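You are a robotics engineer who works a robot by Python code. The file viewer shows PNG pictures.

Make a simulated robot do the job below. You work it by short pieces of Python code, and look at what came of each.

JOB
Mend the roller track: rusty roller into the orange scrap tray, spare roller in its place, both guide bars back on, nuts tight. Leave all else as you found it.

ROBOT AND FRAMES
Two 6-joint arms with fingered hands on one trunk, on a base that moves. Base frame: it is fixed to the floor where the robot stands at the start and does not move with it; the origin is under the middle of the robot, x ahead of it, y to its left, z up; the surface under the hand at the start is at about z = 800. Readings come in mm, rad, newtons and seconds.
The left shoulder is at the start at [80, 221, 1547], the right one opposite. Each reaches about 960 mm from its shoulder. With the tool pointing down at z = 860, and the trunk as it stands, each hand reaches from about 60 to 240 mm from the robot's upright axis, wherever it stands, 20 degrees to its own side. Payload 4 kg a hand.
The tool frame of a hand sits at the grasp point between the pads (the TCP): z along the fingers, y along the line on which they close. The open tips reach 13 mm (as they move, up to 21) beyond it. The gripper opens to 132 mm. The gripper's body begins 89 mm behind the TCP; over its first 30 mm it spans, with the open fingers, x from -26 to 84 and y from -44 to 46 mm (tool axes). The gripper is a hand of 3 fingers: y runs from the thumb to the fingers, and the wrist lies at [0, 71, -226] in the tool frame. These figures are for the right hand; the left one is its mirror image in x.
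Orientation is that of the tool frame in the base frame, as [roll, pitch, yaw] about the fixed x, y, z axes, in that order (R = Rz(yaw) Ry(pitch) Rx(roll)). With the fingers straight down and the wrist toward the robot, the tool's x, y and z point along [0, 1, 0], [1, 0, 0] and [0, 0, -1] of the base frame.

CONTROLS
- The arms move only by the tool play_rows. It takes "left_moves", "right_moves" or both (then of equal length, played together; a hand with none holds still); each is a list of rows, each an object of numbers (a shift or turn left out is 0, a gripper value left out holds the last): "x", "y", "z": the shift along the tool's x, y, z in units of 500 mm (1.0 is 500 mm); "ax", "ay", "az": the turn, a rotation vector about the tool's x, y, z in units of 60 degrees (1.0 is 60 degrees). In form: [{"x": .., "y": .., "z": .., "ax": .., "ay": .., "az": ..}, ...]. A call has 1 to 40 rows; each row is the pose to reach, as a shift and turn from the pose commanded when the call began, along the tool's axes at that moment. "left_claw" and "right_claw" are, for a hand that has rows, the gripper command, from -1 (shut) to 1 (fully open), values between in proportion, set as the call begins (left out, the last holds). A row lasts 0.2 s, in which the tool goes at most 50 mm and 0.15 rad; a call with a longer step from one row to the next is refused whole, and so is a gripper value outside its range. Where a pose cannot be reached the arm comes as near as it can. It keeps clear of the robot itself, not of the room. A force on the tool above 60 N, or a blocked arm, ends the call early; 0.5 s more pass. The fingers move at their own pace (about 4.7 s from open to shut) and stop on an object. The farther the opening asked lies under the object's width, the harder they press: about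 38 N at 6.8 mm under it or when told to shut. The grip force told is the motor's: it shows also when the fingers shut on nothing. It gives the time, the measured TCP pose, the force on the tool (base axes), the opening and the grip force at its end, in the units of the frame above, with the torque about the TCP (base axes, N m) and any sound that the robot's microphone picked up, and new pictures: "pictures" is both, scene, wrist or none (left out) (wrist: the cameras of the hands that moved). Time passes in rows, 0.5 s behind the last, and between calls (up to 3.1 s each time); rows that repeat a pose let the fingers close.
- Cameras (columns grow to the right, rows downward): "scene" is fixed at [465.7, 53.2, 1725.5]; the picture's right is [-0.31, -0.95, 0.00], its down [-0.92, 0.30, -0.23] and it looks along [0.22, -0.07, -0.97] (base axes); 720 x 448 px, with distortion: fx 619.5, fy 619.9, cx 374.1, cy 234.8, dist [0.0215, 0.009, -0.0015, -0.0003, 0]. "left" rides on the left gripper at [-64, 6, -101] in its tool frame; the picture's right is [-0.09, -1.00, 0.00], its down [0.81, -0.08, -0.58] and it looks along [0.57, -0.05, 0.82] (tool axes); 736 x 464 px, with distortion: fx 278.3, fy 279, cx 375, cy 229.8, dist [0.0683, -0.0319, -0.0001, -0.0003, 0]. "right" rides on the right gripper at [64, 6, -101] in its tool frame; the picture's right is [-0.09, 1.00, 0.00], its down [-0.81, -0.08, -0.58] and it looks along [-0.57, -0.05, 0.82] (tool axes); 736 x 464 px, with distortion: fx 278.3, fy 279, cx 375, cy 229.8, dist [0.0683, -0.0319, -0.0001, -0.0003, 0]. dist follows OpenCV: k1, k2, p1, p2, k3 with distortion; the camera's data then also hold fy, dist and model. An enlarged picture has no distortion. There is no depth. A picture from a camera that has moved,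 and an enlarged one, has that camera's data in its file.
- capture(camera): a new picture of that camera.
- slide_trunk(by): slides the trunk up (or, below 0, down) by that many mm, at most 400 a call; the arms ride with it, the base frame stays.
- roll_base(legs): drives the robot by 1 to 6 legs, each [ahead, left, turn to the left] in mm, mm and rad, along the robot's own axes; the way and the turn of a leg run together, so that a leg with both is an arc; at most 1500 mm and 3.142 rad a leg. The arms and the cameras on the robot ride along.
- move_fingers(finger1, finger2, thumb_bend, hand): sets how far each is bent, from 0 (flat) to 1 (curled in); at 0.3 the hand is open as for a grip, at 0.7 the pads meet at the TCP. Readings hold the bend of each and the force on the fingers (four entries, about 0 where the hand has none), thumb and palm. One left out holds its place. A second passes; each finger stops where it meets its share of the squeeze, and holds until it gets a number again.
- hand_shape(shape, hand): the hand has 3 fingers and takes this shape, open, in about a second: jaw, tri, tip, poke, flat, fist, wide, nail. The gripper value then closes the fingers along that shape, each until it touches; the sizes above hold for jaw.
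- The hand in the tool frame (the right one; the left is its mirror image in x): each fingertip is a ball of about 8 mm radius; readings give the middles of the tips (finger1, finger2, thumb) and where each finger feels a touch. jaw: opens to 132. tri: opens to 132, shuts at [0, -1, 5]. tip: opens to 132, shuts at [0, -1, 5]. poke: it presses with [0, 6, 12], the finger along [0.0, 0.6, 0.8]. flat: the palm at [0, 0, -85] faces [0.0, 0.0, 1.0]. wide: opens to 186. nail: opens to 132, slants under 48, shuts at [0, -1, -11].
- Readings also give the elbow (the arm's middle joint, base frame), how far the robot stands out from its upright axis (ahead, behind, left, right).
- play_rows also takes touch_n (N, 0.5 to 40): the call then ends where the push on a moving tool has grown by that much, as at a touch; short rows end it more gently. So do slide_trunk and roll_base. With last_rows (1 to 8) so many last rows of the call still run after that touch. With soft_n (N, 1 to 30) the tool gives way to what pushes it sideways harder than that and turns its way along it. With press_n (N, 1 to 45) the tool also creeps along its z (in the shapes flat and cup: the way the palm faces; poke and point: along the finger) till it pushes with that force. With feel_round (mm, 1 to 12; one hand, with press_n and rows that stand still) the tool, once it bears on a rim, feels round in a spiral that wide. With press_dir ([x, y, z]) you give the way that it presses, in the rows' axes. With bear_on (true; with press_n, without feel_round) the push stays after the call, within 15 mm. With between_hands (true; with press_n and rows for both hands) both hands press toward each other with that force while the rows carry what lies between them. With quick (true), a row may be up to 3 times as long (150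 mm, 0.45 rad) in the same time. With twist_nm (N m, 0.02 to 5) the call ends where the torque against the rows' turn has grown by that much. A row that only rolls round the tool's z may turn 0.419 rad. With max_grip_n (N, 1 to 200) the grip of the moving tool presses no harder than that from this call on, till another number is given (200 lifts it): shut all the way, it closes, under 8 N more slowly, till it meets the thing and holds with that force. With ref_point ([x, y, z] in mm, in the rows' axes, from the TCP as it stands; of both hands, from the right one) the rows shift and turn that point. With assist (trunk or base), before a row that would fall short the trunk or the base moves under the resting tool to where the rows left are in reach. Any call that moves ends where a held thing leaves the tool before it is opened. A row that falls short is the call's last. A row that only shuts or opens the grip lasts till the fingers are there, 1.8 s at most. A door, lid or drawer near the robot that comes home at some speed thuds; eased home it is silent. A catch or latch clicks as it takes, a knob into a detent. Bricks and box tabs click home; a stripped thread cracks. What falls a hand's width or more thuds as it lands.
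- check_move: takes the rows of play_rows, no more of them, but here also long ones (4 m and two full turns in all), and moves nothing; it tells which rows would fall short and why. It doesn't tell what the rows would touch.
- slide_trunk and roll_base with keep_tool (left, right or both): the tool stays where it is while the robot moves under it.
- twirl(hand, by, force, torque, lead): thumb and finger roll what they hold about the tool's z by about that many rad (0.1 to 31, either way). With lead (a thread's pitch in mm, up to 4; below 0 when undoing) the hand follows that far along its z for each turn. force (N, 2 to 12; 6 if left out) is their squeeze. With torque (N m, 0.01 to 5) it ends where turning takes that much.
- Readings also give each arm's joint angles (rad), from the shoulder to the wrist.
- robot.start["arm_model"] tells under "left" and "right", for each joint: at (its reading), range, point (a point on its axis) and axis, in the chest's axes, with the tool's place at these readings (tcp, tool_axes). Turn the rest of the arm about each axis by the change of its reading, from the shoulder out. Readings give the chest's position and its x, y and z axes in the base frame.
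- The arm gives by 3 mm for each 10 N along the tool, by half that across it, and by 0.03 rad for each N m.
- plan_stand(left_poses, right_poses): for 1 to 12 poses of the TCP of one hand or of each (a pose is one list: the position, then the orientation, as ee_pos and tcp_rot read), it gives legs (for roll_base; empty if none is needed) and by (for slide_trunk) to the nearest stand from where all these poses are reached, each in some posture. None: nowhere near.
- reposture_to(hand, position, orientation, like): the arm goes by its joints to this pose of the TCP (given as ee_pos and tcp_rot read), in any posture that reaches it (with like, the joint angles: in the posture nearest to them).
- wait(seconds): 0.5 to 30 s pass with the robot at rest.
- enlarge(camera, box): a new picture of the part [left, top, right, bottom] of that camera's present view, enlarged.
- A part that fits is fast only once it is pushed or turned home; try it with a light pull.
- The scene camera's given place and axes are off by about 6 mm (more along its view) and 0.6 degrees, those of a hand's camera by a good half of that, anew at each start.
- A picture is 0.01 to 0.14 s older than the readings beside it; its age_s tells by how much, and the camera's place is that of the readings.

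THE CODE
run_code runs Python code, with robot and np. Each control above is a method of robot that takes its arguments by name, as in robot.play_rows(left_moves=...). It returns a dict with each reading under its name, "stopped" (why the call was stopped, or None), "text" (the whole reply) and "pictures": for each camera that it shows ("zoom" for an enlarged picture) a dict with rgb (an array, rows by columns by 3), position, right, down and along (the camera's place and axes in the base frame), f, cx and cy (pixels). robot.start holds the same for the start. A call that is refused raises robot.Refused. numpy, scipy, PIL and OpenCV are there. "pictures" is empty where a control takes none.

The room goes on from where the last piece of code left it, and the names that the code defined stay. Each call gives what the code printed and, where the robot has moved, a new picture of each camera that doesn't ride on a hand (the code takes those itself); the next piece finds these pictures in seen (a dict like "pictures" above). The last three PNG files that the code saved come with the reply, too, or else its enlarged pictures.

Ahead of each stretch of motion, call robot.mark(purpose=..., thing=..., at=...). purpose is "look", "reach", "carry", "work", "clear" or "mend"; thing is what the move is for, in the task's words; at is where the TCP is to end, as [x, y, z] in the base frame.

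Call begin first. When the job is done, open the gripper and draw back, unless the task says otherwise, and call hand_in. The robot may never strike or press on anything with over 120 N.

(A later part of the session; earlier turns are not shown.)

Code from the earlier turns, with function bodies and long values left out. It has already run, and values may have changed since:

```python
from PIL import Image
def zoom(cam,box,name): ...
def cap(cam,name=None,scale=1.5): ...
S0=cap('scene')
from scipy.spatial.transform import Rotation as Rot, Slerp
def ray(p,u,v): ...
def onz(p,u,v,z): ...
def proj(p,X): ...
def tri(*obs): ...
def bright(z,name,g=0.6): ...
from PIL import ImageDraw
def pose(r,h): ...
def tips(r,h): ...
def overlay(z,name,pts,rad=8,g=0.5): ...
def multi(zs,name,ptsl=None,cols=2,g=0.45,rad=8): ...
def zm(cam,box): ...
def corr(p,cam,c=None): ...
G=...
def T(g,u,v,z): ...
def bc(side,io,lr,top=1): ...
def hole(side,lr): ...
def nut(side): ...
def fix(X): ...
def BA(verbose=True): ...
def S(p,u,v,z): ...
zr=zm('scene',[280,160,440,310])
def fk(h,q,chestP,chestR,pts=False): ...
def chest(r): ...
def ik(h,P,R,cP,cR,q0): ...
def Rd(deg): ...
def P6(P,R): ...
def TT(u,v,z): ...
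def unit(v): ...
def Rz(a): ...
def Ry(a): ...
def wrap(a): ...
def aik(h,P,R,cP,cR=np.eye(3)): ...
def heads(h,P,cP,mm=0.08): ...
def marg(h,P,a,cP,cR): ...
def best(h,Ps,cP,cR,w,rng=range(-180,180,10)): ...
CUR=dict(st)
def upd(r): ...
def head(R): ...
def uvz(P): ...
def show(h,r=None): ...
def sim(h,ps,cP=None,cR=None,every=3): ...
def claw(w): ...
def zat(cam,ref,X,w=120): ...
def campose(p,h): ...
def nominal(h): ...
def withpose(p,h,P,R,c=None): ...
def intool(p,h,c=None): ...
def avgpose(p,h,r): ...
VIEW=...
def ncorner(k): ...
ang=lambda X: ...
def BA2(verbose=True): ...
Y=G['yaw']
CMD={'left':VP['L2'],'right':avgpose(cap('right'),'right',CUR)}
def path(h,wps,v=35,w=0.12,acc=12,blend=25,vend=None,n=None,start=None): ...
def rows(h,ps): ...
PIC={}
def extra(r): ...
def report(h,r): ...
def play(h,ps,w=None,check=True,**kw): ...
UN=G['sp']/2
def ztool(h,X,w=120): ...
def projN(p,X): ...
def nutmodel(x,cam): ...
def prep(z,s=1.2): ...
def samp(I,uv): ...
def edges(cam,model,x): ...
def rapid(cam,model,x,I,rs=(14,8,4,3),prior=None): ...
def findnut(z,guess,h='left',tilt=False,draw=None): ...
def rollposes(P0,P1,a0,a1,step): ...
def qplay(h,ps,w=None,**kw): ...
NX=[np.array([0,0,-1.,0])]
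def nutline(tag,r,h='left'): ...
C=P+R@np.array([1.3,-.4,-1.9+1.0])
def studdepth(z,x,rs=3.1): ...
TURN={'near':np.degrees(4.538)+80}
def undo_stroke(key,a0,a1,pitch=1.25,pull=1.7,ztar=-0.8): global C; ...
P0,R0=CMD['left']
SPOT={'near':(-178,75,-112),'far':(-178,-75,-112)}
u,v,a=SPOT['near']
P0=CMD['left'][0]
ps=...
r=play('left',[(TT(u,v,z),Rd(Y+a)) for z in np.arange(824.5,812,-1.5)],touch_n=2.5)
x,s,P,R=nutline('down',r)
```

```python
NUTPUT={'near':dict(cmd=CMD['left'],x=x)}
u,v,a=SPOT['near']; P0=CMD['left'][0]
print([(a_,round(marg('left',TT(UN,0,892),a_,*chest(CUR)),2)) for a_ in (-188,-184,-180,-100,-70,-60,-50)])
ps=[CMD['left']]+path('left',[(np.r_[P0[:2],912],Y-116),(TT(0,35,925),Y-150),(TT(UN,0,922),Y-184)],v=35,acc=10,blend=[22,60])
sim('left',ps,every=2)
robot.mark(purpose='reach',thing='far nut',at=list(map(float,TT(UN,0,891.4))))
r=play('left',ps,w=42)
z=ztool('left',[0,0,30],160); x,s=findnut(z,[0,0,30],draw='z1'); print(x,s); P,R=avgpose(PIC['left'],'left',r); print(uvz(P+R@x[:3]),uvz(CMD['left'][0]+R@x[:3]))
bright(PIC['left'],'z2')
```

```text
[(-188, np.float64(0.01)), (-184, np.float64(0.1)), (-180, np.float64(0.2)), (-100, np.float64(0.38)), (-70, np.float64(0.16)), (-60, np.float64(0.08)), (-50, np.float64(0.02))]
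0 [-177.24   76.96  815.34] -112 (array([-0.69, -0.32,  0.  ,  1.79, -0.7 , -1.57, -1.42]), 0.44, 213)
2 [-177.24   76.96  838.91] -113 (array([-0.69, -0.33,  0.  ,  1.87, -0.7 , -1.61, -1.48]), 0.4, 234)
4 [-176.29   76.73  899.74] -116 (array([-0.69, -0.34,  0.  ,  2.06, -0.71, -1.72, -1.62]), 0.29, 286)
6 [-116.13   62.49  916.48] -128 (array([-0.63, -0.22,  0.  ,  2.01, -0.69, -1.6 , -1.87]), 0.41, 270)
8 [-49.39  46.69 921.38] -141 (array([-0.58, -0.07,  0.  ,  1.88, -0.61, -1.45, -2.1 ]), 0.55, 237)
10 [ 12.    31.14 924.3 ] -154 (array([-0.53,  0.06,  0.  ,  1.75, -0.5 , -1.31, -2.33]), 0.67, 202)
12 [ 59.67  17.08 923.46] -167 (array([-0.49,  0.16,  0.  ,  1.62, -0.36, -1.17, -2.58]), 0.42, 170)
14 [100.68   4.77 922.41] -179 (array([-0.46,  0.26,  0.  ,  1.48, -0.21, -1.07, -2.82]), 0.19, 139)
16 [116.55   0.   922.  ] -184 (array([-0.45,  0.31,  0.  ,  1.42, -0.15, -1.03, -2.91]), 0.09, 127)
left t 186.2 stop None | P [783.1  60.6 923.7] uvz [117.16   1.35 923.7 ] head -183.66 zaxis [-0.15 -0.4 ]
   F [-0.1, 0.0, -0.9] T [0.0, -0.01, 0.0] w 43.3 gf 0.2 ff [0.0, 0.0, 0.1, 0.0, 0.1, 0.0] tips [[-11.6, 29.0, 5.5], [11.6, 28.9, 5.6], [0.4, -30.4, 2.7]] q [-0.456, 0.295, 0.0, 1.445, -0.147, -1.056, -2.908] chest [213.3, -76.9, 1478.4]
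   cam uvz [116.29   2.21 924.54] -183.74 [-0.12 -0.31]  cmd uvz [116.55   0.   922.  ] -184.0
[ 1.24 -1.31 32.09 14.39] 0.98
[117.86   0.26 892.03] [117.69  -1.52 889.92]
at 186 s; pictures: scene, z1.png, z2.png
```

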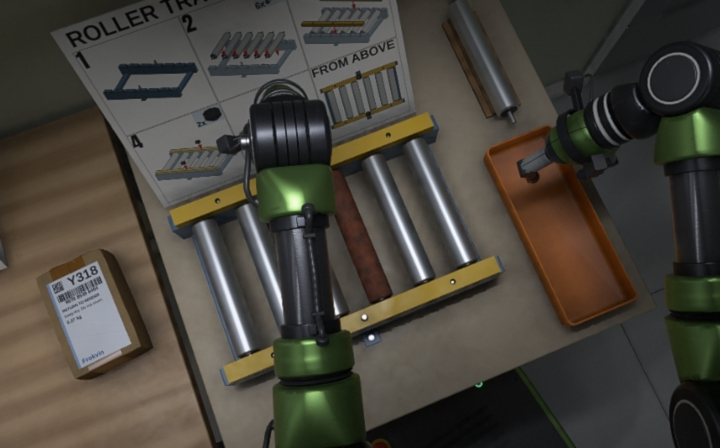

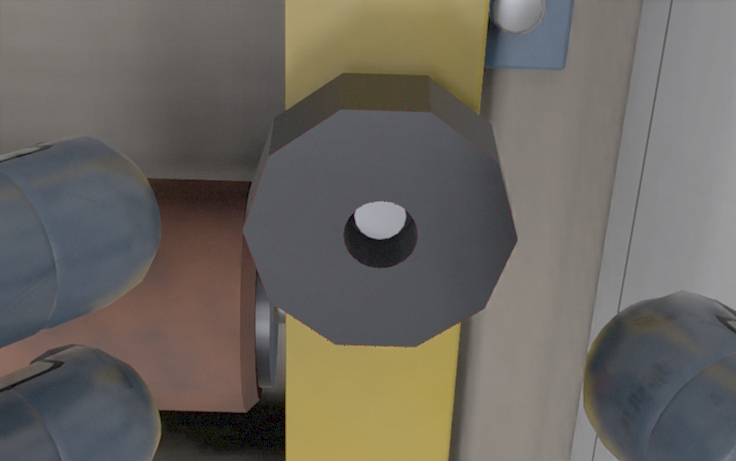

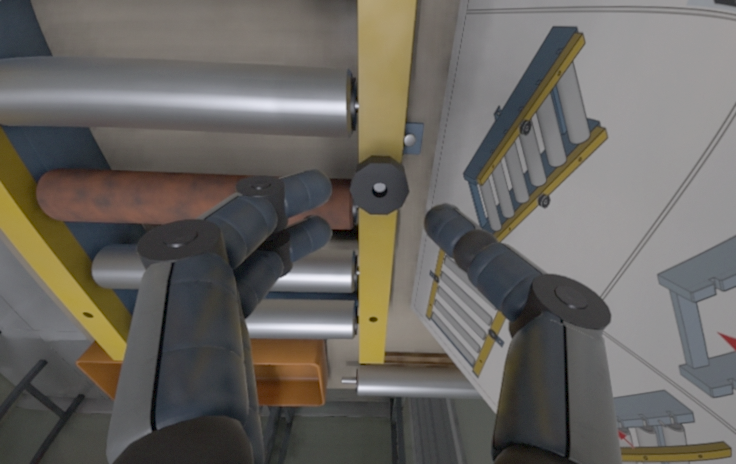

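```python
VIEW['L3']=('left',P,R); L3=PIC['left']; L3z=z
L3s=zat('left',L3,[771,-271,822]); L3h=zat('left',L3,hole(1,-1)(G))
CMD['left']=(P,CMD['left'][1])
C=P+R@np.array([x[0]-.3,x[1]-.5,x[2]+.8]); print(uvz(C))
r=qplay('left',path('left',[(C+[0,0,10],Y-184),(C,Y-184)],v=15,acc=8,vend=5,blend=8)); NX[0]=np.array([0,0,-1.,0]); x,s,P,R=nutline('at',r); print(studdepth(PIC['nz'],x))
FAR0=dict(zoom=PIC['nz'],pic=PIC['left'],cmd=CMD['left'],cur=dict(CUR),x=x)
if np.hypot(x[0],x[1])<2 and abs(x[2]+.8)<1.5:
    robot.mark(purpose='work',thing='far nut',at=list(map(float,TT(UN,0,898))))
    ps=[CMD['left']]+rollposes(C,C,Y-184,Y-62,.2)
    r=play('left',ps,w=18,max_grip_n=16); x,s,P,R=nutline('turn',r); print(studdepth(PIC['nz'],x)); TURN['far']=122
bright(PIC['nz'],'z1'); bright(PIC['left'],'z2')
```

```text
[118.38   0.52 891.23]
at t 187.7  pose [118.03  -0.94 891.01] -183.8 [-0.19 -0.25] cmd [118.38   0.52 891.23] F [0.3, 0.2, 0.2] Tz 0.01 w 43.3 gf 0.2 nut [-0.58 -0.88 -0.45 14.21] 0.99
(5.0, 0.226)
left t 191.3 stop None | P [783.7  59.1 889.7] uvz [117.65  -0.19 889.7 ] head -61.96 zaxis [0.07 0.  ]
   F [-1.8, 4.9, 0.8] T [0.03, 0.01, -0.03] w 28.3 gf 15.7 ff [6.4, 5.4, 0.0, 0.0, 15.1, 0.0] tips [[-12.5, 18.4, 3.5], [12.0, 18.4, 3.5], [0.2, -21.0, 2.7]] q [-0.518, 0.747, 0.0, 0.604, -0.475, -1.864, -0.766] chest [213.6, -76.4, 1478.4]
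   cam uvz [118.9    0.83 890.93] -61.91 [-0.03 -0.06]  cmd uvz [118.38   0.52 891.23] -62.0
turn t 191.3  pose [118.27   0.32 890.31] -61.9 [ 0.02 -0.03] cmd [118.38   0.52 891.23] F [-1.8, 4.9, 0.8] Tz -0.03 w 28.3 gf 15.7 nut [-0.4   0.35 -1.5  16.08] 0.9
(5.4, 0.158)
at 191 s; pictures: scene, z1.png, z2.png
```

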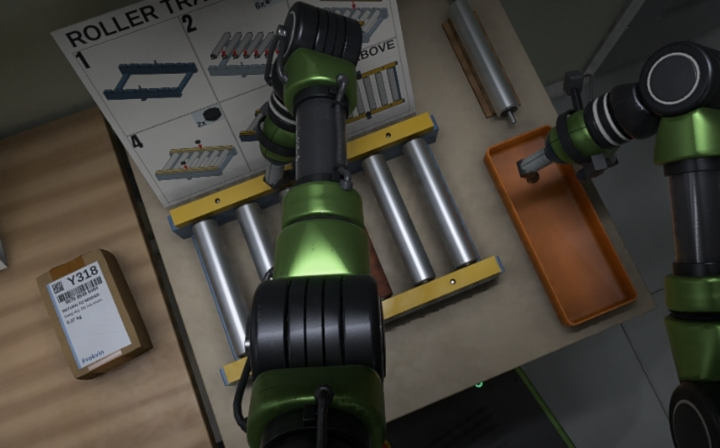

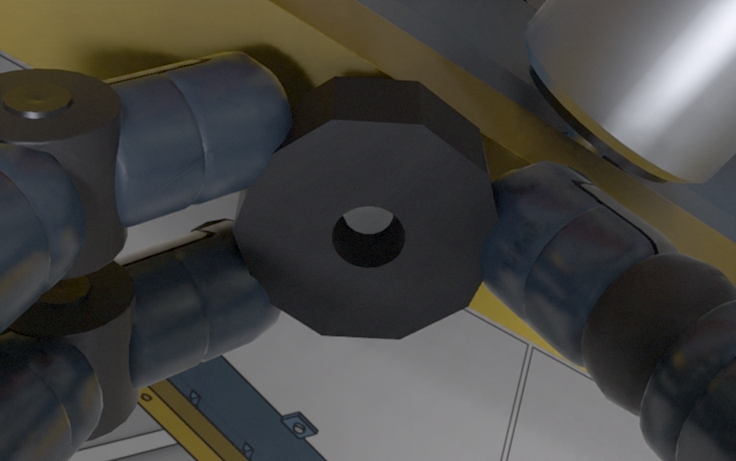

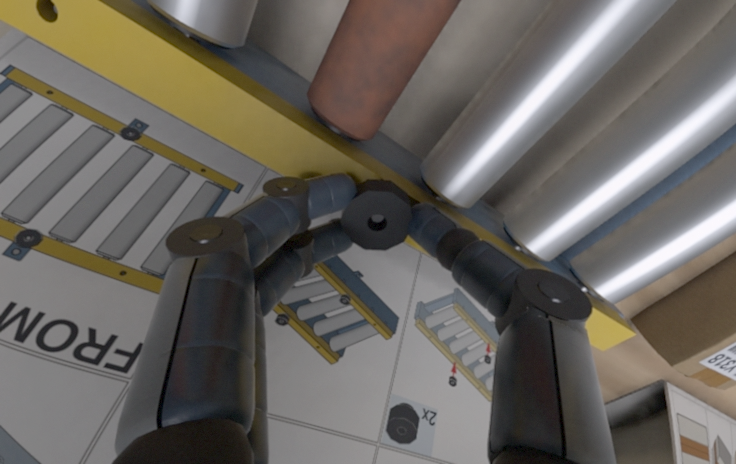

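```python
C=C+[0,0.4,0.3]
for i in range(14):
    ok=undo_stroke('far',-184,-62,pull=1.7 if TURN['far']>1150 else 0); print(studdepth(PIC['nz'],NX[0]))
    if not ok: break
bright(PIC['nz'],'z1'); bright(PIC['left'],'z2')
```

```text
back t 195.4  pose [117.76  -0.32 891.72] -183.9 [ 0.15 -0.39] cmd [118.41   0.92 891.96] F [0.1, 0.4, 0.1] Tz 0.0 w 36.8 gf 0.0 nut [ 0.03 -0.07 -0.67  1.85] 0.99
turn t 199.2  pose [117.69  -0.55 890.29] -61.9 [-0.11 -0.22] cmd [118.41   0.92 891.96] F [-1.3, 3.1, 1.0] Tz -0.02 w 26.7 gf 12.1 nut [-0.17  0.18 -2.2   7.36] 0.93
      turned 244
(5.75, 0.154)
back t 202.8  pose [118.59  -0.42 891.38] -183.8 [ 0.38 -0.13] cmd [118.64   1.02 892.33] F [0.1, 0.6, 0.2] Tz -0.02 w 36.6 gf 0.1 nut [ 0.44  0.38 -0.81 28.72] 0.99
turn t 206.4  pose [118.49   0.29 890.38] -62.0 [0.15 0.12] cmd [118.64   1.02 892.33] F [0.0, 3.2, 1.9] Tz -0.04 w 24.1 gf 12.0 nut [ 0.32  0.34 -1.29 27.58] 0.94
      turned 366
(6.25, 0.146)
back t 209.9  pose [119.28  -1.42 891.91] -184.0 [-0.04 -0.32] cmd [118.68   0.96 892.75] F [-0.5, 0.5, 1.2] Tz 0.01 w 37.0 gf 0.1 nut [ 0.1   0.42 -0.61 13.63] 0.98
turn t 213.6  pose [117.2    1.27 891.05] -61.9 [0.06 0.05] cmd [118.68   0.96 892.75] F [-1.5, 3.3, 1.1] Tz -0.05 w 23.8 gf 11.5 nut [ 0.08  0.41 -1.5  15.6 ] 0.94
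      turned 488
(6.7, 0.155)
back t 216.8  pose [118.13   0.32 890.78] -184.0 [-0.2  -0.26] cmd [118.72   1.04 893.1 ] F [0.1, -0.5, -0.3] Tz 0.0 w 37.3 gf 0.0 nut [ 0.59  0.05 -1.16  1.42] 0.99
turn t 220.5  pose [117.51   0.64 890.28] -61.8 [-0.1   0.16] cmd [118.72   1.04 893.1 ] F [-3.6, 1.2, 0.6] Tz -0.07 w 25.2 gf 12.1 nut [ 0.55  0.25 -2.    5.67] 0.94
      turned 610
(7.1, 0.143)
back t 224.8  pose [118.96  -0.6  892.88] -183.7 [ 0.12 -0.25] cmd [118.9    0.91 893.67] F [-0.1, 0.3, 0.3] Tz -0.03 w 36.9 gf 0.0 nut [-0.24  0.99 -0.92 27.55] 1.0
turn t 228.5  pose [118.02   0.68 891.16] -62.0 [-0.19  0.11] cmd [118.9    0.91 893.67] F [-1.3, 3.4, 2.2] Tz -0.01 w 24.2 gf 12.0 nut [-0.29  0.46 -1.86 26.85] 0.94
      turned 732
(7.45, 0.141)
back t 232.1  pose [118.86  -0.39 893.59] -183.9 [-0.14 -0.21] cmd [118.71   1.13 894.14] F [0.2, -0.2, -0.6] Tz 0.02 w 36.8 gf 0.1 nut [ 0.94  0.06 -0.82 13.03] 0.98
turn t 235.5  pose [118.12  -0.71 892.47] -62.1 [-0.28  0.14] cmd [118.71   1.13 894.14] F [-3.9, 2.2, 1.1] Tz -0.03 w 24.9 gf 12.0 nut [ 0.11  0.27 -1.98 15.73] 0.95
      turned 854
(7.9, 0.145)
back t 239.7  pose [118.59  -1.39 893.18] -183.8 [ 0.07 -0.43] cmd [118.87   0.86 894.57] F [0.6, -0.5, -0.3] Tz 0.01 w 37.8 gf 0.0 nut [-0.29  0.02 -1.15  1.73] 0.99
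turn t 243.1  pose [118.11   0.43 893.  ] -62.2 [ 0.12 -0.04] cmd [118.87   0.86 894.57] F [-3.2, 4.2, 1.9] Tz -0.03 w 25.7 gf 11.4 nut [-0.6   0.45 -1.86  6.19] 0.92
      turned 976
(8.35, 0.141)
back t 247.3  pose [118.64  -1.   893.96] -183.7 [ 0.12 -0.32] cmd [119.08   1.09 895.14] F [0.5, -0.4, 0.7] Tz 0.01 w 37.7 gf 0.0 nut [ 0.18  0.57 -0.51 28.1 ] 0.99
turn t 251.0  pose [118.66   0.8  893.68] -61.7 [-0.19  0.21] cmd [119.08   1.09 895.14] F [-2.7, 2.8, 0.9] Tz -0.02 w 26.5 gf 11.2 nut [-0.2  -0.17 -1.43 27.68] 0.94
      turned 1098
(8.8, 0.139)
back t 254.3  pose [117.93  -0.9  894.19] -183.7 [ 0.05 -0.24] cmd [119.05   1.13 895.44] F [-0.7, -0.5, 0.0] Tz 0.02 w 37.3 gf 0.0 nut [ 0.29  0.4  -0.66 13.58] 0.99
turn t 257.8  pose [117.81  -0.15 894.33] -62.0 [-0.17  0.03] cmd [119.05   1.13 895.44] F [-4.1, 1.4, 2.1] Tz -0.06 w 26.2 gf 11.8 nut [-0.22  0.37 -1.77 15.83] 0.93
      turned 1220
(9.15, 0.138)
back t 261.9  pose [118.62   1.08 894.84] -183.8 [-0.1  -0.42] cmd [119.09   1.14 895.81] F [0.0, -0.3, 0.4] Tz 0.01 w 37.4 gf 0.1 nut [ 1.13  0.63 -0.74  1.82] 0.98
turn t 265.4  pose [116.45   0.09 894.5 ] -62.0 [-0.34 -0.25] cmd [119.02   0.81 897.92] F [-1.3, 2.4, -2.4] Tz -0.04 w 26.0 gf 11.5 nut [ 0.95  0.66 -1.88  5.04] 0.93
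      turned 1342
(9.5, 0.139)
back t 269.1  pose [118.54  -0.51 894.84] -183.8 [-0.21 -0.27] cmd [119.02   0.81 896.22] F [-0.3, 0.4, 0.4] Tz -0.01 w 37.3 gf 0.1 nut [-0.12  0.05 -0.93 27.15] 0.99
turn t 272.8  pose [118.78  -0.09 897.15] -61.8 [-0.21 -0.07] cmd [119.21   0.97 898.39] F [-1.7, 1.1, -0.9] Tz 0.0 w 24.7 gf 8.5 nut [-0.13  0.08 -0.84 26.7 ] 0.94
      turned 1464
(11.55, 0.075)
at 273 s; pictures: scene, z1.png, z2.png
```

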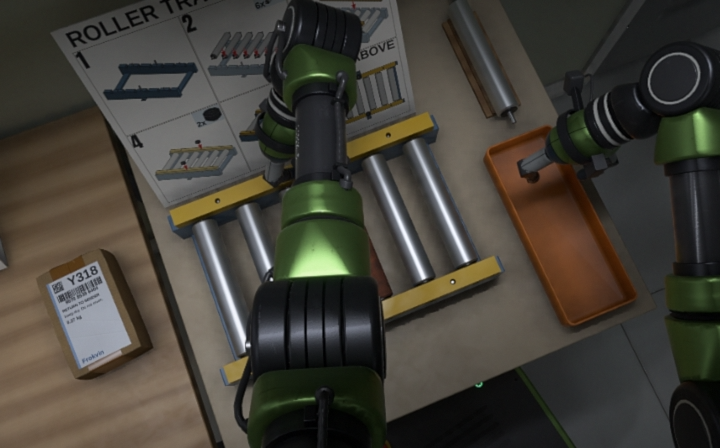

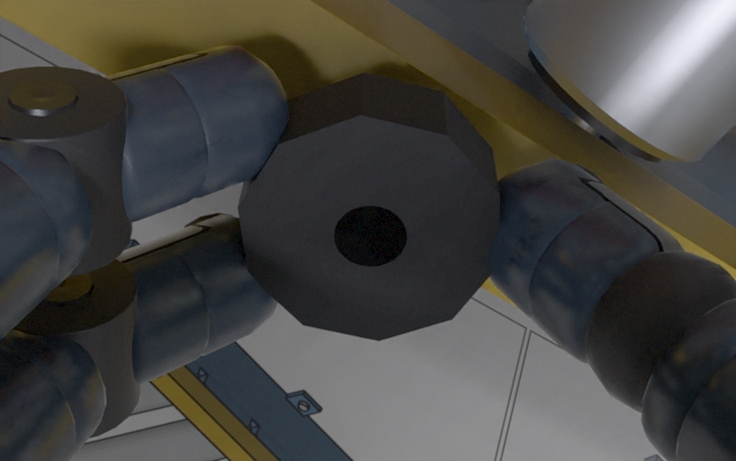

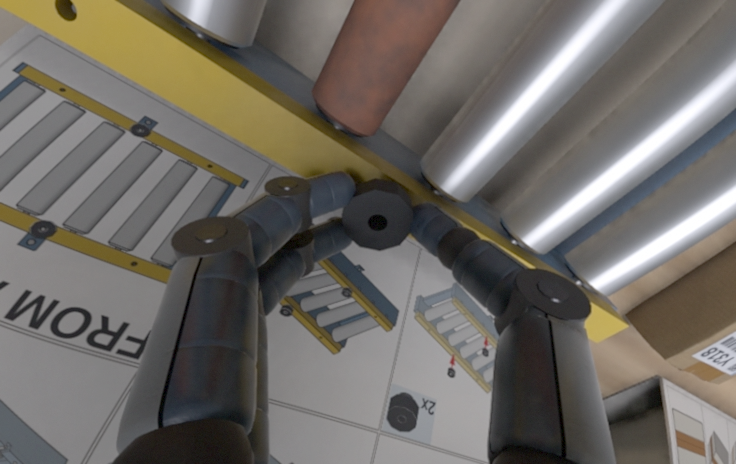

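```python
FAR_FREE=dict(cmd=CMD['left'],pic=PIC['left'],z=PIC['nz'],C=C.copy())
SPOT['far']=(-179,-70,-116)
u,v,a=SPOT['far']; P0=CMD['left'][0]
ps=path('left',[(np.r_[P0[:2],921],Y-67),(TT(-20,-35,922),Y-105),(TT(u,v,915),Y-126),(TT(u,v,824),Y+a)],v=35,acc=7,blend=[9,50,22])
sim('left',ps,every=2)
robot.mark(purpose='carry',thing='far nut',at=list(map(float,TT(u,v,816))))
r=play('left',ps); x,s,P,R=nutline('above',r)
r=play('left',[(TT(u,v,z),Rd(Y+a)) for z in np.arange(822.5,812,-1.5)],touch_n=2.5); x,s,P,R=nutline('down',r); print(findnut(PIC['nz'],x[:3],tilt=True))
bright(PIC['nz'],'z1'); bright(PIC['left'],'z2')
```

```text
0 [119.21   0.97 902.66] -63 (array([-0.51,  0.75,  0.  ,  0.62, -0.49, -1.88, -0.8 ]), 0.13, 15)
2 [112.33  -0.81 921.05] -69 (array([-0.53,  0.67,  0.  ,  0.83, -0.55, -1.94, -0.95]), 0.06, 34)
4 [ 70.81 -11.54 921.35] -80 (array([-0.59,  0.49,  0.  ,  1.13, -0.63, -1.97, -1.14]), 0.04, 74)
6 [ 21.4  -24.31 921.7 ] -94 (array([-0.66,  0.33,  0.  ,  1.38, -0.69, -1.94, -1.34]), 0.07, 120)
8 [-36.77 -38.58 921.12] -107 (array([-0.76,  0.17,  0.  ,  1.6 , -0.72, -1.9 , -1.48]), 0.1, 167)
10 [-103.75  -53.44  918.31] -116 (array([-0.9 ,  0.02,  0.  ,  1.78, -0.72, -1.9 , -1.52]), 0.11, 209)
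12 [-170.43  -68.11  913.51] -125 (array([-1.06, -0.11,  0.  ,  1.89, -0.72, -1.91, -1.51]), 0.1, 240)
14 [-179.    -70.    859.02] -120 (array([-1.08, -0.11,  0.  ,  1.74, -0.68, -1.85, -1.32]), 0.16, 199)
16 [-179.    -70.    828.81] -117 (array([-1.07, -0.09,  0.  ,  1.63, -0.65, -1.81, -1.22]), 0.19, 173)
17 [-179.  -70.  824.] -116 (array([-1.07, -0.09,  0.  ,  1.61, -0.65, -1.81, -1.2 ]), 0.2, 169)
left t 277.0 stop None | P [492.4 -34.9 824.7] uvz [-179.7   -72.82  824.7 ] head -115.88 zaxis [ 0.12 -0.33]
   F [-0.5, 0.5, 0.0] T [0.02, 0.02, 0.0] w 25.3 gf 8.0 ff [4.7, 2.7, 0.0, 0.0, 7.0, 0.0] tips [[-12.2, 19.7, 5.1], [11.5, 19.4, 4.7], [0.0, -21.9, 3.8]] q [-1.089, -0.086, 0.0, 1.618, -0.639, -1.82, -1.189] chest [211.8, -78.3, 1478.0]
   cam uvz [-179.38  -72.45  825.92] -115.94 [ 0.19 -0.36]  cmd uvz [-179.  -70.  824.] -116.0
above t 277.0  pose [-179.54  -72.63  825.31] -115.9 [ 0.15 -0.34] cmd [-179.  -70.  824.] F [-0.5, 0.5, 0.0] Tz 0.0 w 25.3 gf 8.0 nut [ 0.26  0.28 -0.66 26.73] 0.94
left t 279.0 stop stopped in row 7 (left hand): the force on the tool changed by as much as was asked; the commanded pose now lies on the row's line, as far along as the tool got | P [491.1 -35.4 815.7] uvz [-181.04  -73.22  815.7 ] head -115.88 zaxis [ 0.17 -0.35]
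   F [-0.4, 0.3, 0.0] T [0.03, -0.01, -0.01] w 25.3 gf 10.0 ff [5.7, 3.2, 0.0, 0.1, 8.6, 0.0] tips [[-12.2, 19.7, 5.1], [11.8, 17.9, 5.4], [0.0, -20.7, 3.0]] q [-1.093, -0.084, 0.0, 1.592, -0.635, -1.801, -1.171] chest [211.9, -78.3, 1477.9]
   >> stopped in row 7 (left hand): the force on the tool changed by as much as was asked; the commanded pose now lies on the row's line, as far along as the tool got
   cam uvz [-179.52  -71.67  816.76] -115.95 [ 0.25 -0.26]  cmd uvz [-180.28  -72.44  816.23] -115.91
down t 279.0 stopped in row 7 (left hand): the force on the tool changed by as much as was asked; the commanded pose now lies on the row's line, as far along as the tool got pose [-180.28  -72.44  816.23] -115.9 [ 0.21 -0.3 ] cmd [-180.28  -72.44  816.23] F [-0.4, 0.3, 0.0] Tz -0.01 w 25.3 gf 10.0 nut [ 0.4   0.34 -0.79 26.76] 0.94
   >> stopped in row 7 (left hand): the force on the tool changed by as much as was asked; the commanded pose now lies on the row's line, as far along as the tool got
(array([ 0.02,  0.4 , -1.37, 26.08,  1.04, -1.09]), 0.94)
at 279 s; pictures: scene, z1.png, z2.png
```

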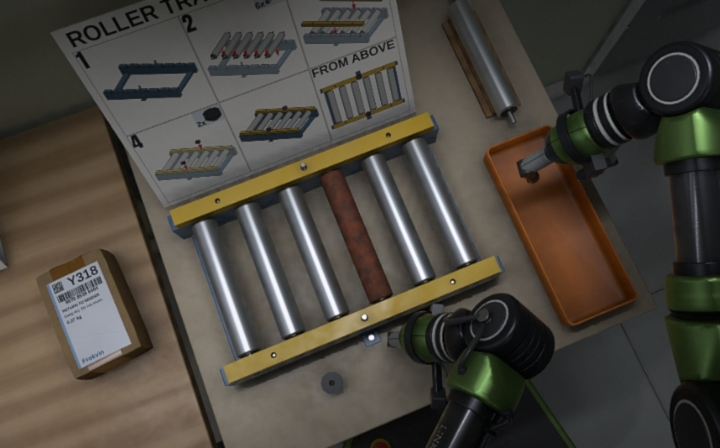

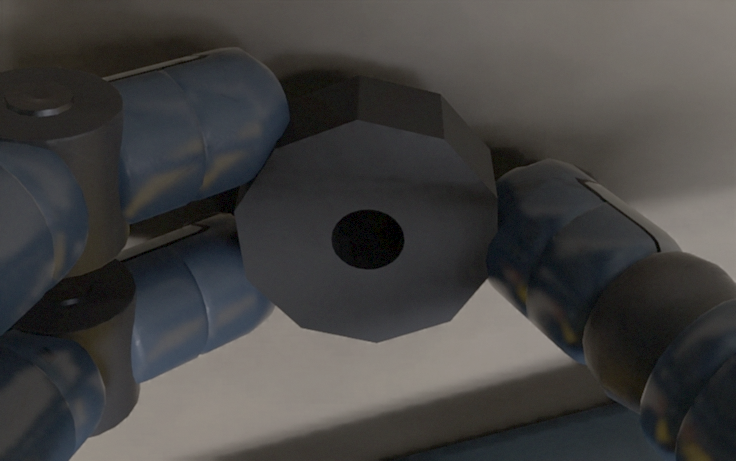

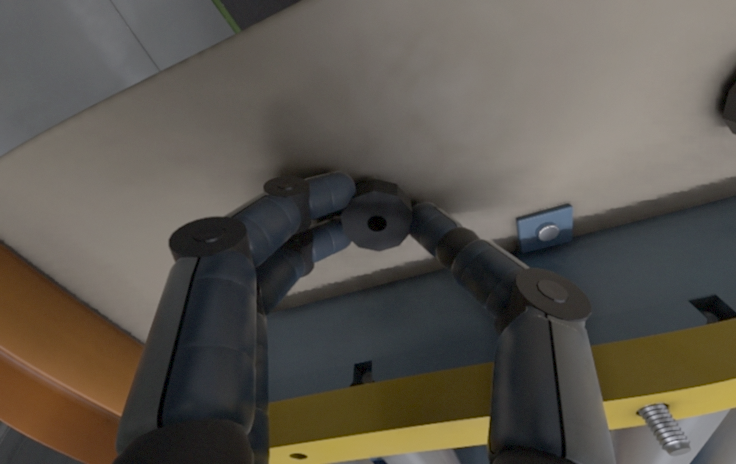

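```python
NUTPUT['far']=dict(cmd=CMD['left'],x=x)
def cylsil(cam,A,B,r,n=14):
    d=unit(B-A); o=[];o2=[]
    w=cam['position']-A; w=w-d*(w@d); D=np.linalg.norm(w); e1=w/D; e2=np.cross(d,e1); c=r/D
    for sg in (1,-1):
        off=r*(c*e1+sg*np.sqrt(1-c*c)*e2)
        for t in np.linspace(0,1,n): p=A+t*(B-A)+off; o.append(p); o2.append(p+d*.1)
    return np.array(o),np.array(o2)
def drawpts(cam,X,name,g=.5,sc=2):
    im=Image.fromarray((255*(cam['rgb']/255.)**g).astype(np.uint8)); im=im.resize((im.size[0]*sc,im.size[1]*sc),Image.BICUBIC); d=ImageDraw.Draw(im)
    X=np.asarray(X); X=X[(X-cam['position'])@cam['along']>20]
    for u,v in (projN(cam,X)+.5)*sc-.5:
        if abs(u)<5000 and abs(v)<5000: d.ellipse([u-1,v-1,u+1,v+1],fill=(255,0,0))
    im.save(name+'.png')
def rolls(cam,r,z,p=65.9): return np.vstack([cylsil(cam,TT(-96,p*(k-2.5),z),TT(96,p*(k-2.5),z),r)[0] for k in range(6)])
cam=withpose(L3,'left',*VIEW['L3'][1:]); drawpts(cam,rolls(cam,18,851),'z1')
cam=corr(zr,'scene'); drawpts(cam,rolls(cam,18,851),'z2')
s1=zat('scene',S0,TT(-UN,0,880)); s2=zat('scene',S0,TT(UN,0,880)); s3=zm('left',[590,360,736,464]); s4=zm('left',[640,260,736,340])
multi([s1,s2,s3,s4],'z3',g=.5)
```

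```text
tile 736 461
at 279 s; pictures: z1.png, z2.png, z3.png
```

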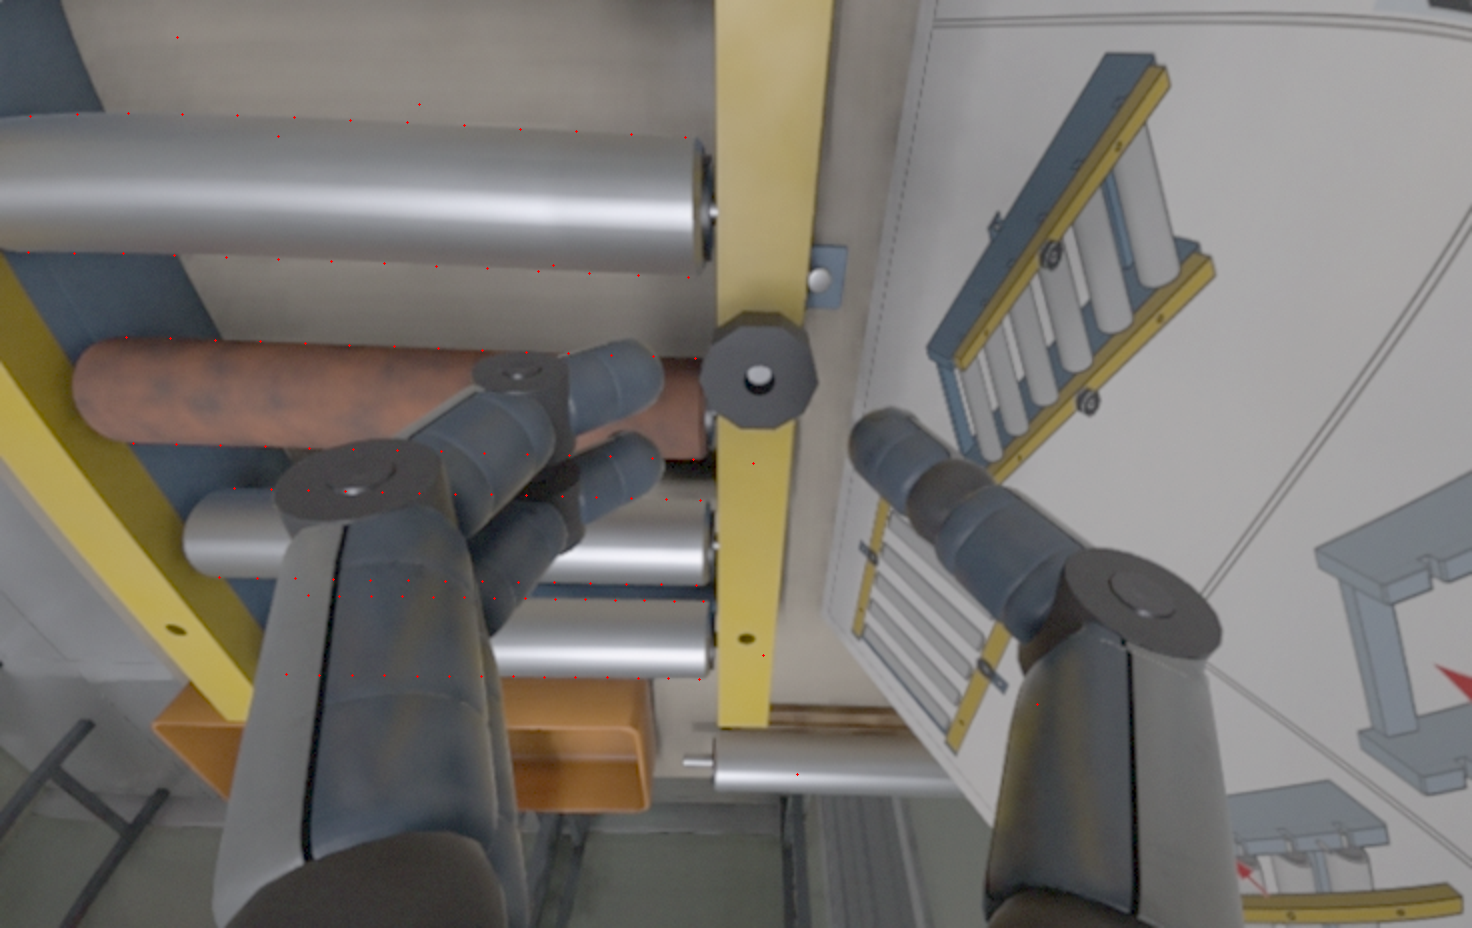

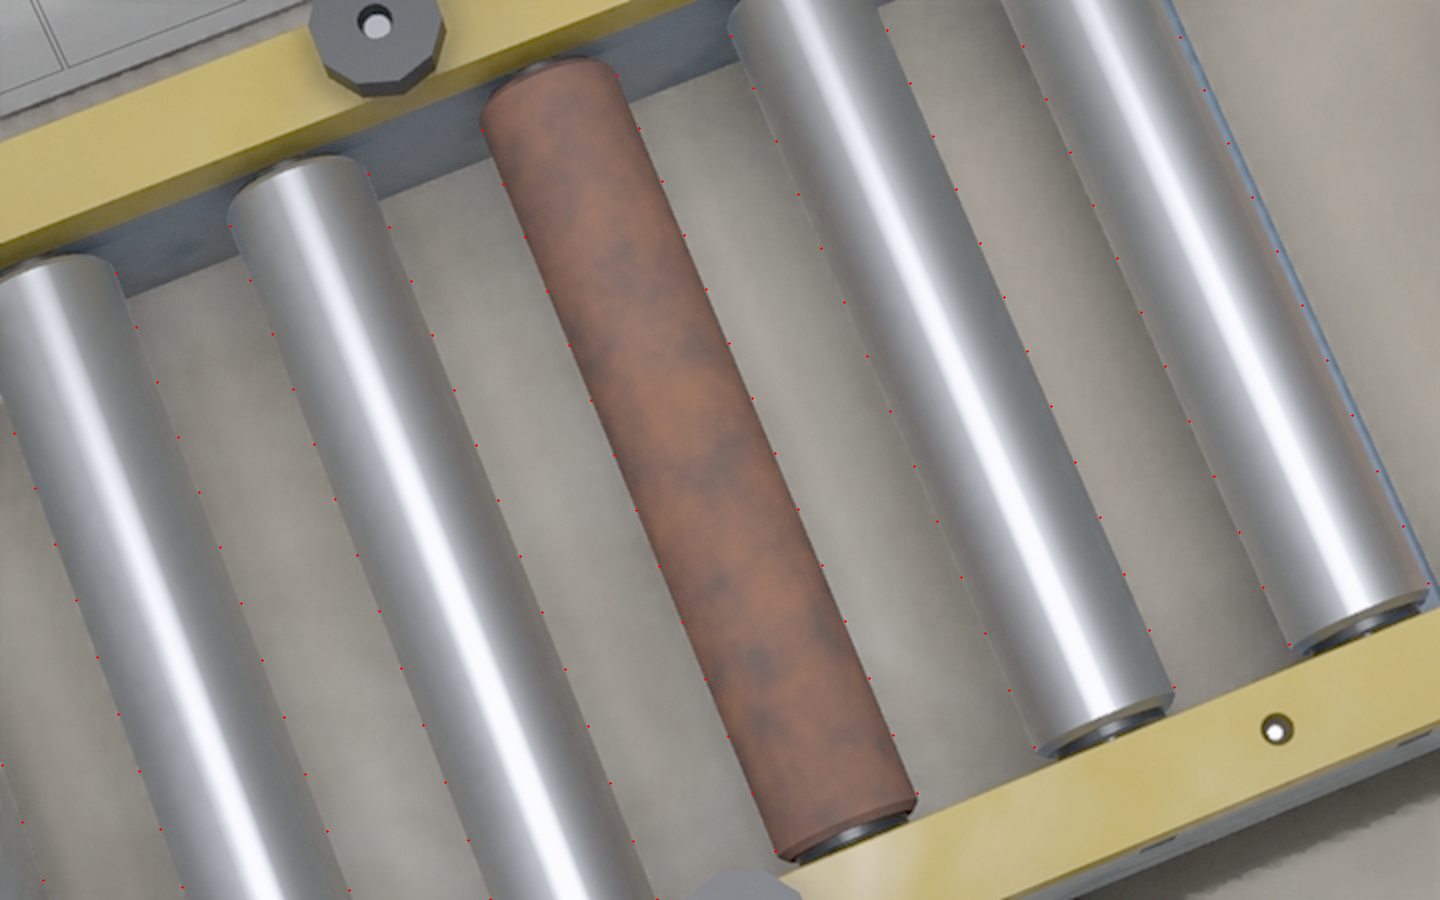

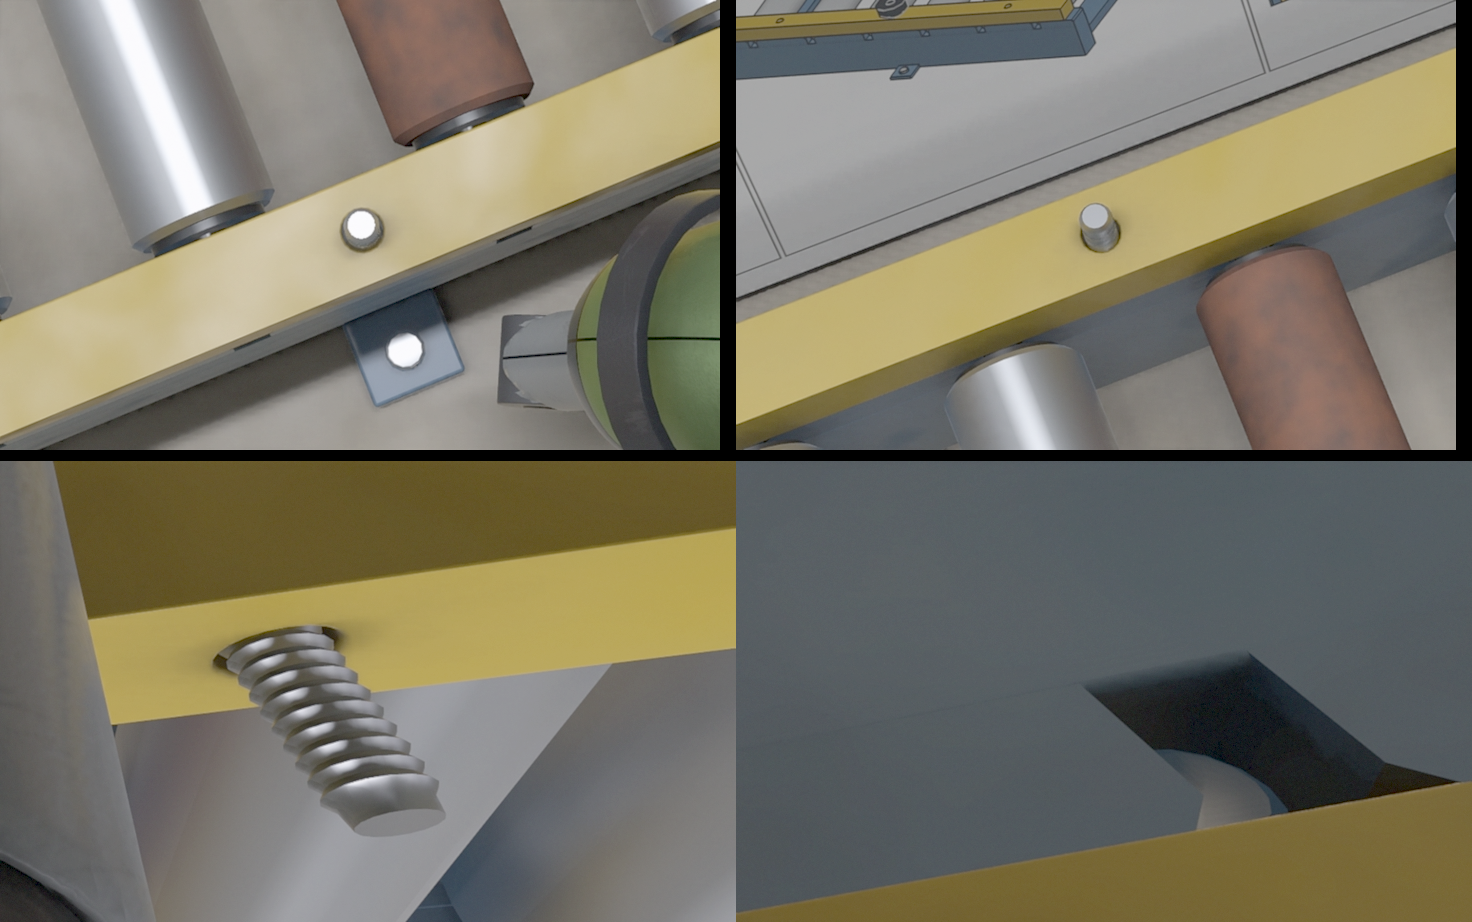

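```python
P0=CMD['left'][0]
ps=[CMD['left']]+path('left',[(np.r_[P0[:2],908],Y-124),(TT(-UN,0,912),Y-180)],v=35,acc=10,blend=[20])
sim('left',ps,every=2)
robot.mark(purpose='reach',thing='near guide bar',at=list(map(float,TT(-UN,0,872))))
r=play('left',ps,w=42)
def barmodel_f(ts,holes=((0,4.8),),stud=None):
    # x = centre of top face (3), yaw, roll about length, pitch about width; length along local x, z down
    def m(x,cam):
        R=Rot.from_euler('xyz',[x[4],x[5],x[3]]).as_matrix(); A=[];B=[]
        for sg in (1,-1):
            for t in ts: A.append([t,sg*G['bw']/2,0]);B.append([t+.1,sg*G['bw']/2,0])
        for t,rr in holes:
            for a in np.linspace(0,2*np.pi,16,endpoint=False): A.append([t+rr*np.cos(a),rr*np.sin(a),0]);B.append([t+rr*np.cos(a+.01),rr*np.sin(a+.01),0])
        return np.array(A)@R.T+x[:3],np.array(B)@R.T+x[:3]
    return m
P,R=avgpose(PIC['left'],'left',r); VIEW['L4']=('left',P,R); L4=PIC['left']
cam=withpose(L4,'left',P,R)
d1=zat('left',L4,TT(-UN,0,880)); d2=zat('left',L4,hole(-1,-1)(G)); d3=zat('left',L4,TT(-178,77,817)); d4=zat('left',L4,TT(UN,0,880))
multi([withpose(z,'left',P,R) for z in (d1,d2,d3,d4)],'z1',[[TT(-UN,0,875),TT(-UN,0,887.3)],[hole(-1,-1)(G),bc(-1,1,-1)(G),bc(-1,-1,-1)(G)],[TT(-178,77,817)],[TT(UN,0,875),TT(UN,0,887.3)]],rad=.5); bright(L4,'z2')
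```

```text
0 [-180.28  -72.44  816.23] -116 (array([-1.07, -0.08,  0.  ,  1.59, -0.64, -1.79, -1.18]), 0.22, 163)
2 [-180.28  -72.44  839.5 ] -118 (array([-1.08, -0.1 ,  0.  ,  1.67, -0.66, -1.82, -1.25]), 0.18, 183)
4 [-179.84  -71.94  899.57] -124 (array([-1.08, -0.12,  0.  ,  1.86, -0.71, -1.9 , -1.44]), 0.11, 232)
6 [-165.53  -55.68  908.93] -137 (array([-1.03, -0.16,  0.  ,  1.94, -0.71, -1.73, -1.68]), 0.27, 252)
8 [-150.36  -38.43  909.88] -150 (array([-0.94, -0.21,  0.  ,  1.98, -0.67, -1.54, -1.92]), 0.47, 264)
10 [-135.19  -21.19  910.83] -164 (array([-0.84, -0.25,  0.  ,  2.02, -0.56, -1.35, -2.19]), 0.55, 274)
12 [-121.76   -5.91  911.67] -175 (array([-0.74, -0.27,  0.  ,  2.04, -0.42, -1.2 , -2.47]), 0.53, 280)
14 [-116.55   -0.    912.  ] -180 (array([-0.69, -0.28,  0.  ,  2.04, -0.35, -1.15, -2.59]), 0.41, 281)
left t 283.4 stop None | P [553.   41.4 912.1] uvz [-113.73   -1.11  912.1 ] head -179.93 zaxis [-0.21  0.1 ]
   F [0.8, 0.0, 0.1] T [0.02, -0.02, 0.0] w 42.8 gf 0.1 ff [0.0, 0.0, 0.1, 0.0, 0.0, 0.0] tips [[-12.5, 28.5, 4.7], [12.1, 28.6, 4.9], [0.0, -29.3, 3.6]] q [-0.707, -0.276, 0.0, 2.047, -0.354, -1.169, -2.583] chest [211.6, -77.9, 1478.0]
   cam uvz [-114.35    0.42  912.49] -180.02 [-0.3   0.05]  cmd uvz [-116.55   -0.    912.  ] -180.0
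tile 736 461
at 283 s; pictures: scene, z1.png, z2.png
```

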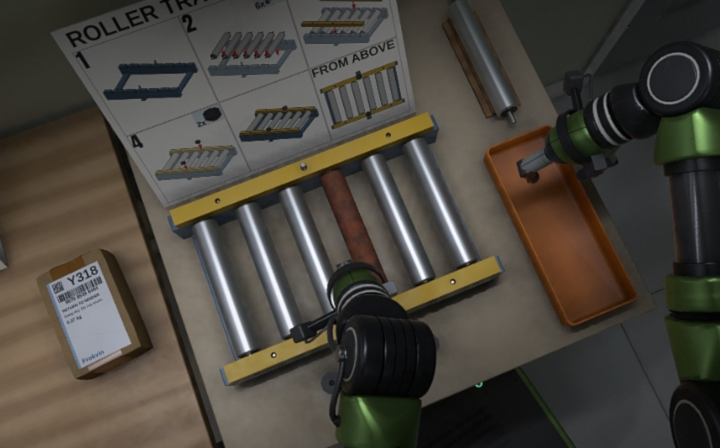

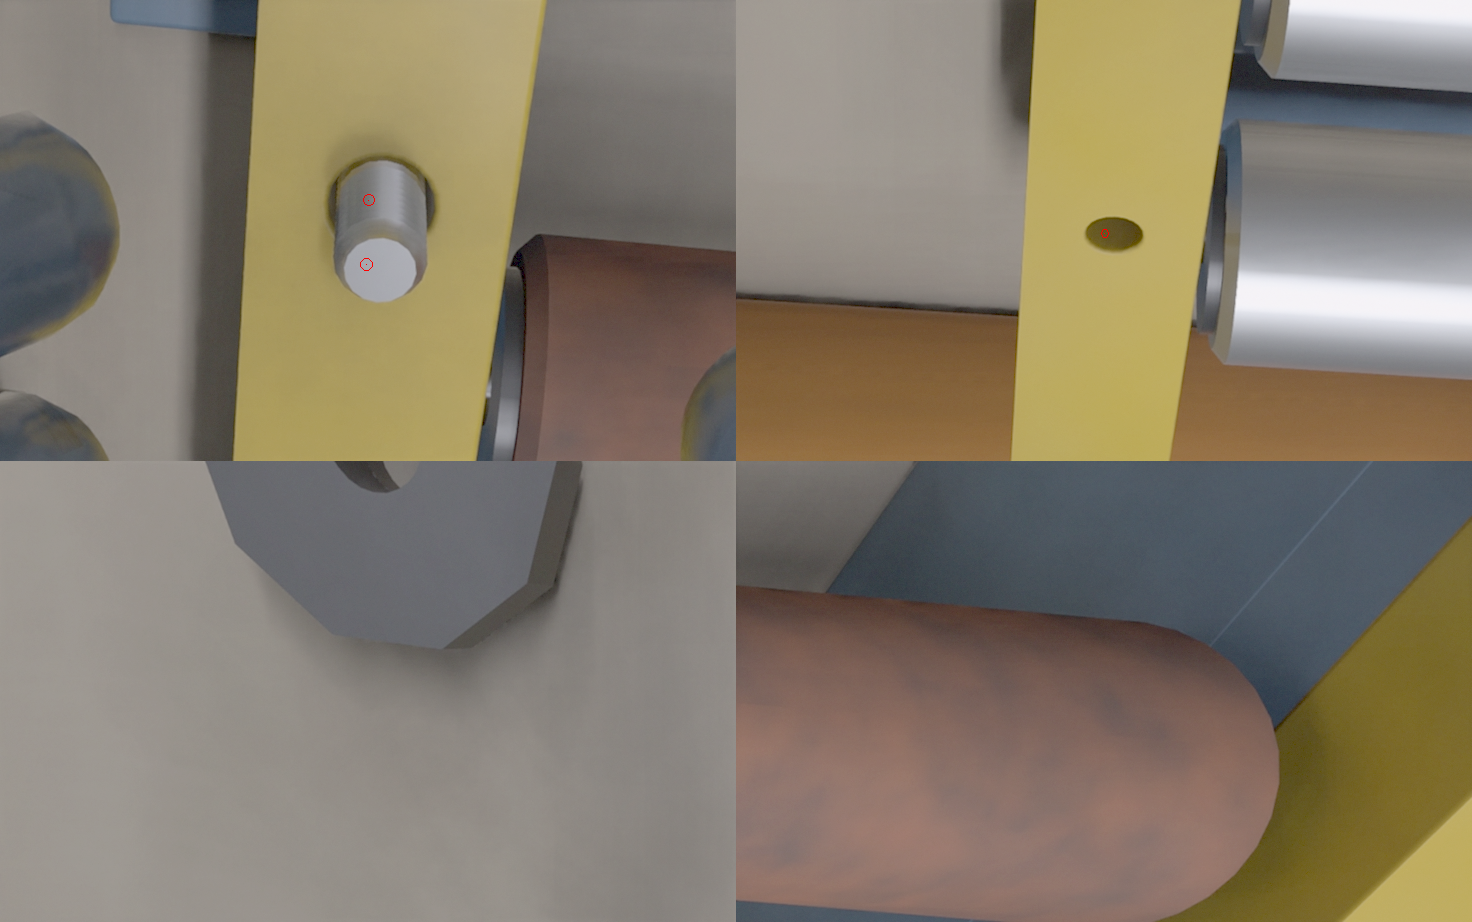

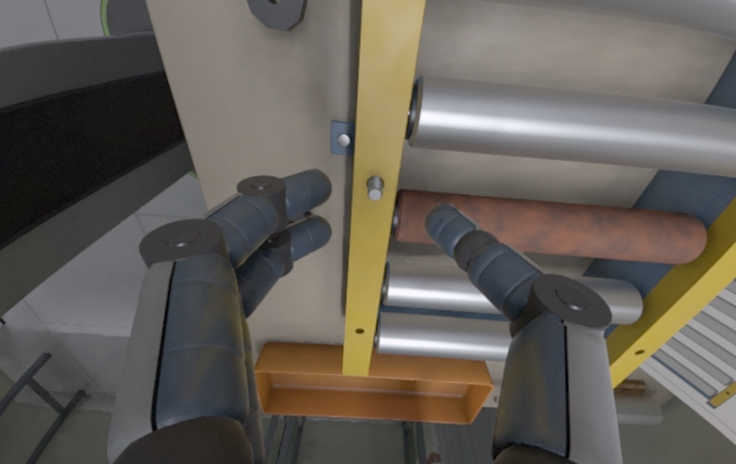

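```python
BM=barmodel_f(np.r_[np.linspace(-52,-26,7),np.linspace(26,190,22)],holes=((131.6,4.2),))
def findbar(p,guess,free=True):
    cam=intool(p,'left'); I=prep(p,.7); g=np.array(guess,float)
    pr=lambda x:np.r_[(x[4]-g[4])*300,(x[5]-g[5])*(3 if free else 500)]
    x,s=rapid(cam,BM,g,I,rs=(5,3,2,2),prior=pr); return x,s
def pbar(x): return np.r_[x[:3],np.degrees(x[3:])]
xb,s=findbar(L4,[0,1,37,0,0,0]); print(pbar(xb),s)
xb,s=findbar(L4,[0,1,37,0,0,0],free=False); print(pbar(xb),s)
stud=onz(intool(d1,'left'),380,270,xb[2]-12.2); print('stud',stud,'hole',onz(intool(d1,'left'),382,204,xb[2]),onz(intool(d2,'left'),378,234,xb[2]))
Pc,Rc=CMD['left']
Pg=Pc+Rc@np.array([stud[0],xb[1]+.6,xb[2]+3.0]); ag=head(Rc)-np.degrees(xb[3]); print(uvz(Pg),ag-Y)
```

```text
[-6.4   1.7  32.87  0.03  0.    0.09] 1.0
[-6.47  1.7  32.66  0.03  0.    0.  ] 1.0
stud [-2.33  1.48 20.46] hole [-2.27  1.33 32.66] [125.2    1.39  32.66]
[-118.85    2.33  876.34] -180.02598110420354
at 283 s; pictures: none, as the robot has not moved
```

```python
G['bw']=24.2
xb,s=findbar(L4,[0,1,37,0,0,0],free=False); print(pbar(xb),s)
stud=onz(intool(d1,'left'),380,270,xb[2]-12.2); print('stud',stud,'hole',onz(intool(d1,'left'),382,204,xb[2]),onz(intool(d2,'left'),378,234,xb[2]))
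CMD['left']=(P,CMD['left'][1]); Pc,Rc=CMD['left']
Pg=Pc+Rc@np.array([stud[0],xb[1]+.6,xb[2]+3.0]); ag=Y-180-np.degrees(xb[3]); print(uvz(Pg),ag-Y)
assert abs(Pg[2]-872)<1.5
r=play('left',path('left',[(Pg+[0,0,20],ag),(Pg,ag)],v=18,acc=8,vend=5,blend=10),w=36)
xb,s=findbar(PIC['left'],[0,-.6,-3,0,0,0],free=False); print(pbar(xb),s)
e1=ztool('left',[0,0,-3],200); BARN=dict(open_pic=PIC['left'],open_z=e1,xb0=xb)
overlay(intool(e1,'left'),'z1',CUR['left_fingertips']); bright(PIC['left'],'z2')
```

```text
[-0.51  1.51 36.92  0.03  0.    0.  ] 1.0
stud [-0.07  1.27 24.72] hole [-0.21  1.14 36.92] [131.3    1.2   36.92]
[-116.15   -0.28  872.38] -180.03371901670494
left t 284.8 stop None | P [549.2  42.3 872.4] uvz [-117.45    0.06  872.4 ] head -179.87 zaxis [-0.15  0.05]
   F [-0.1, 1.2, 0.6] T [-0.05, 0.0, 0.01] w 35.4 gf 0.0 ff [0.0, 0.1, 0.1, 0.0, 0.1, 0.0] tips [[-11.8, 26.5, 5.5], [11.6, 25.7, 5.3], [-0.7, -27.2, 3.4]] q [-0.707, -0.286, 0.0, 1.941, -0.377, -1.061, -2.534] chest [211.6, -77.9, 1478.0]
   cam uvz [-116.55    0.86  872.61] -179.93 [-0.15 -0.03]  cmd uvz [-116.15   -0.28  872.38] -180.03
[ 1.8  -0.59 -1.34  0.08  0.   -0.  ] 1.0
at 285 s; pictures: scene, z1.png, z2.png
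```

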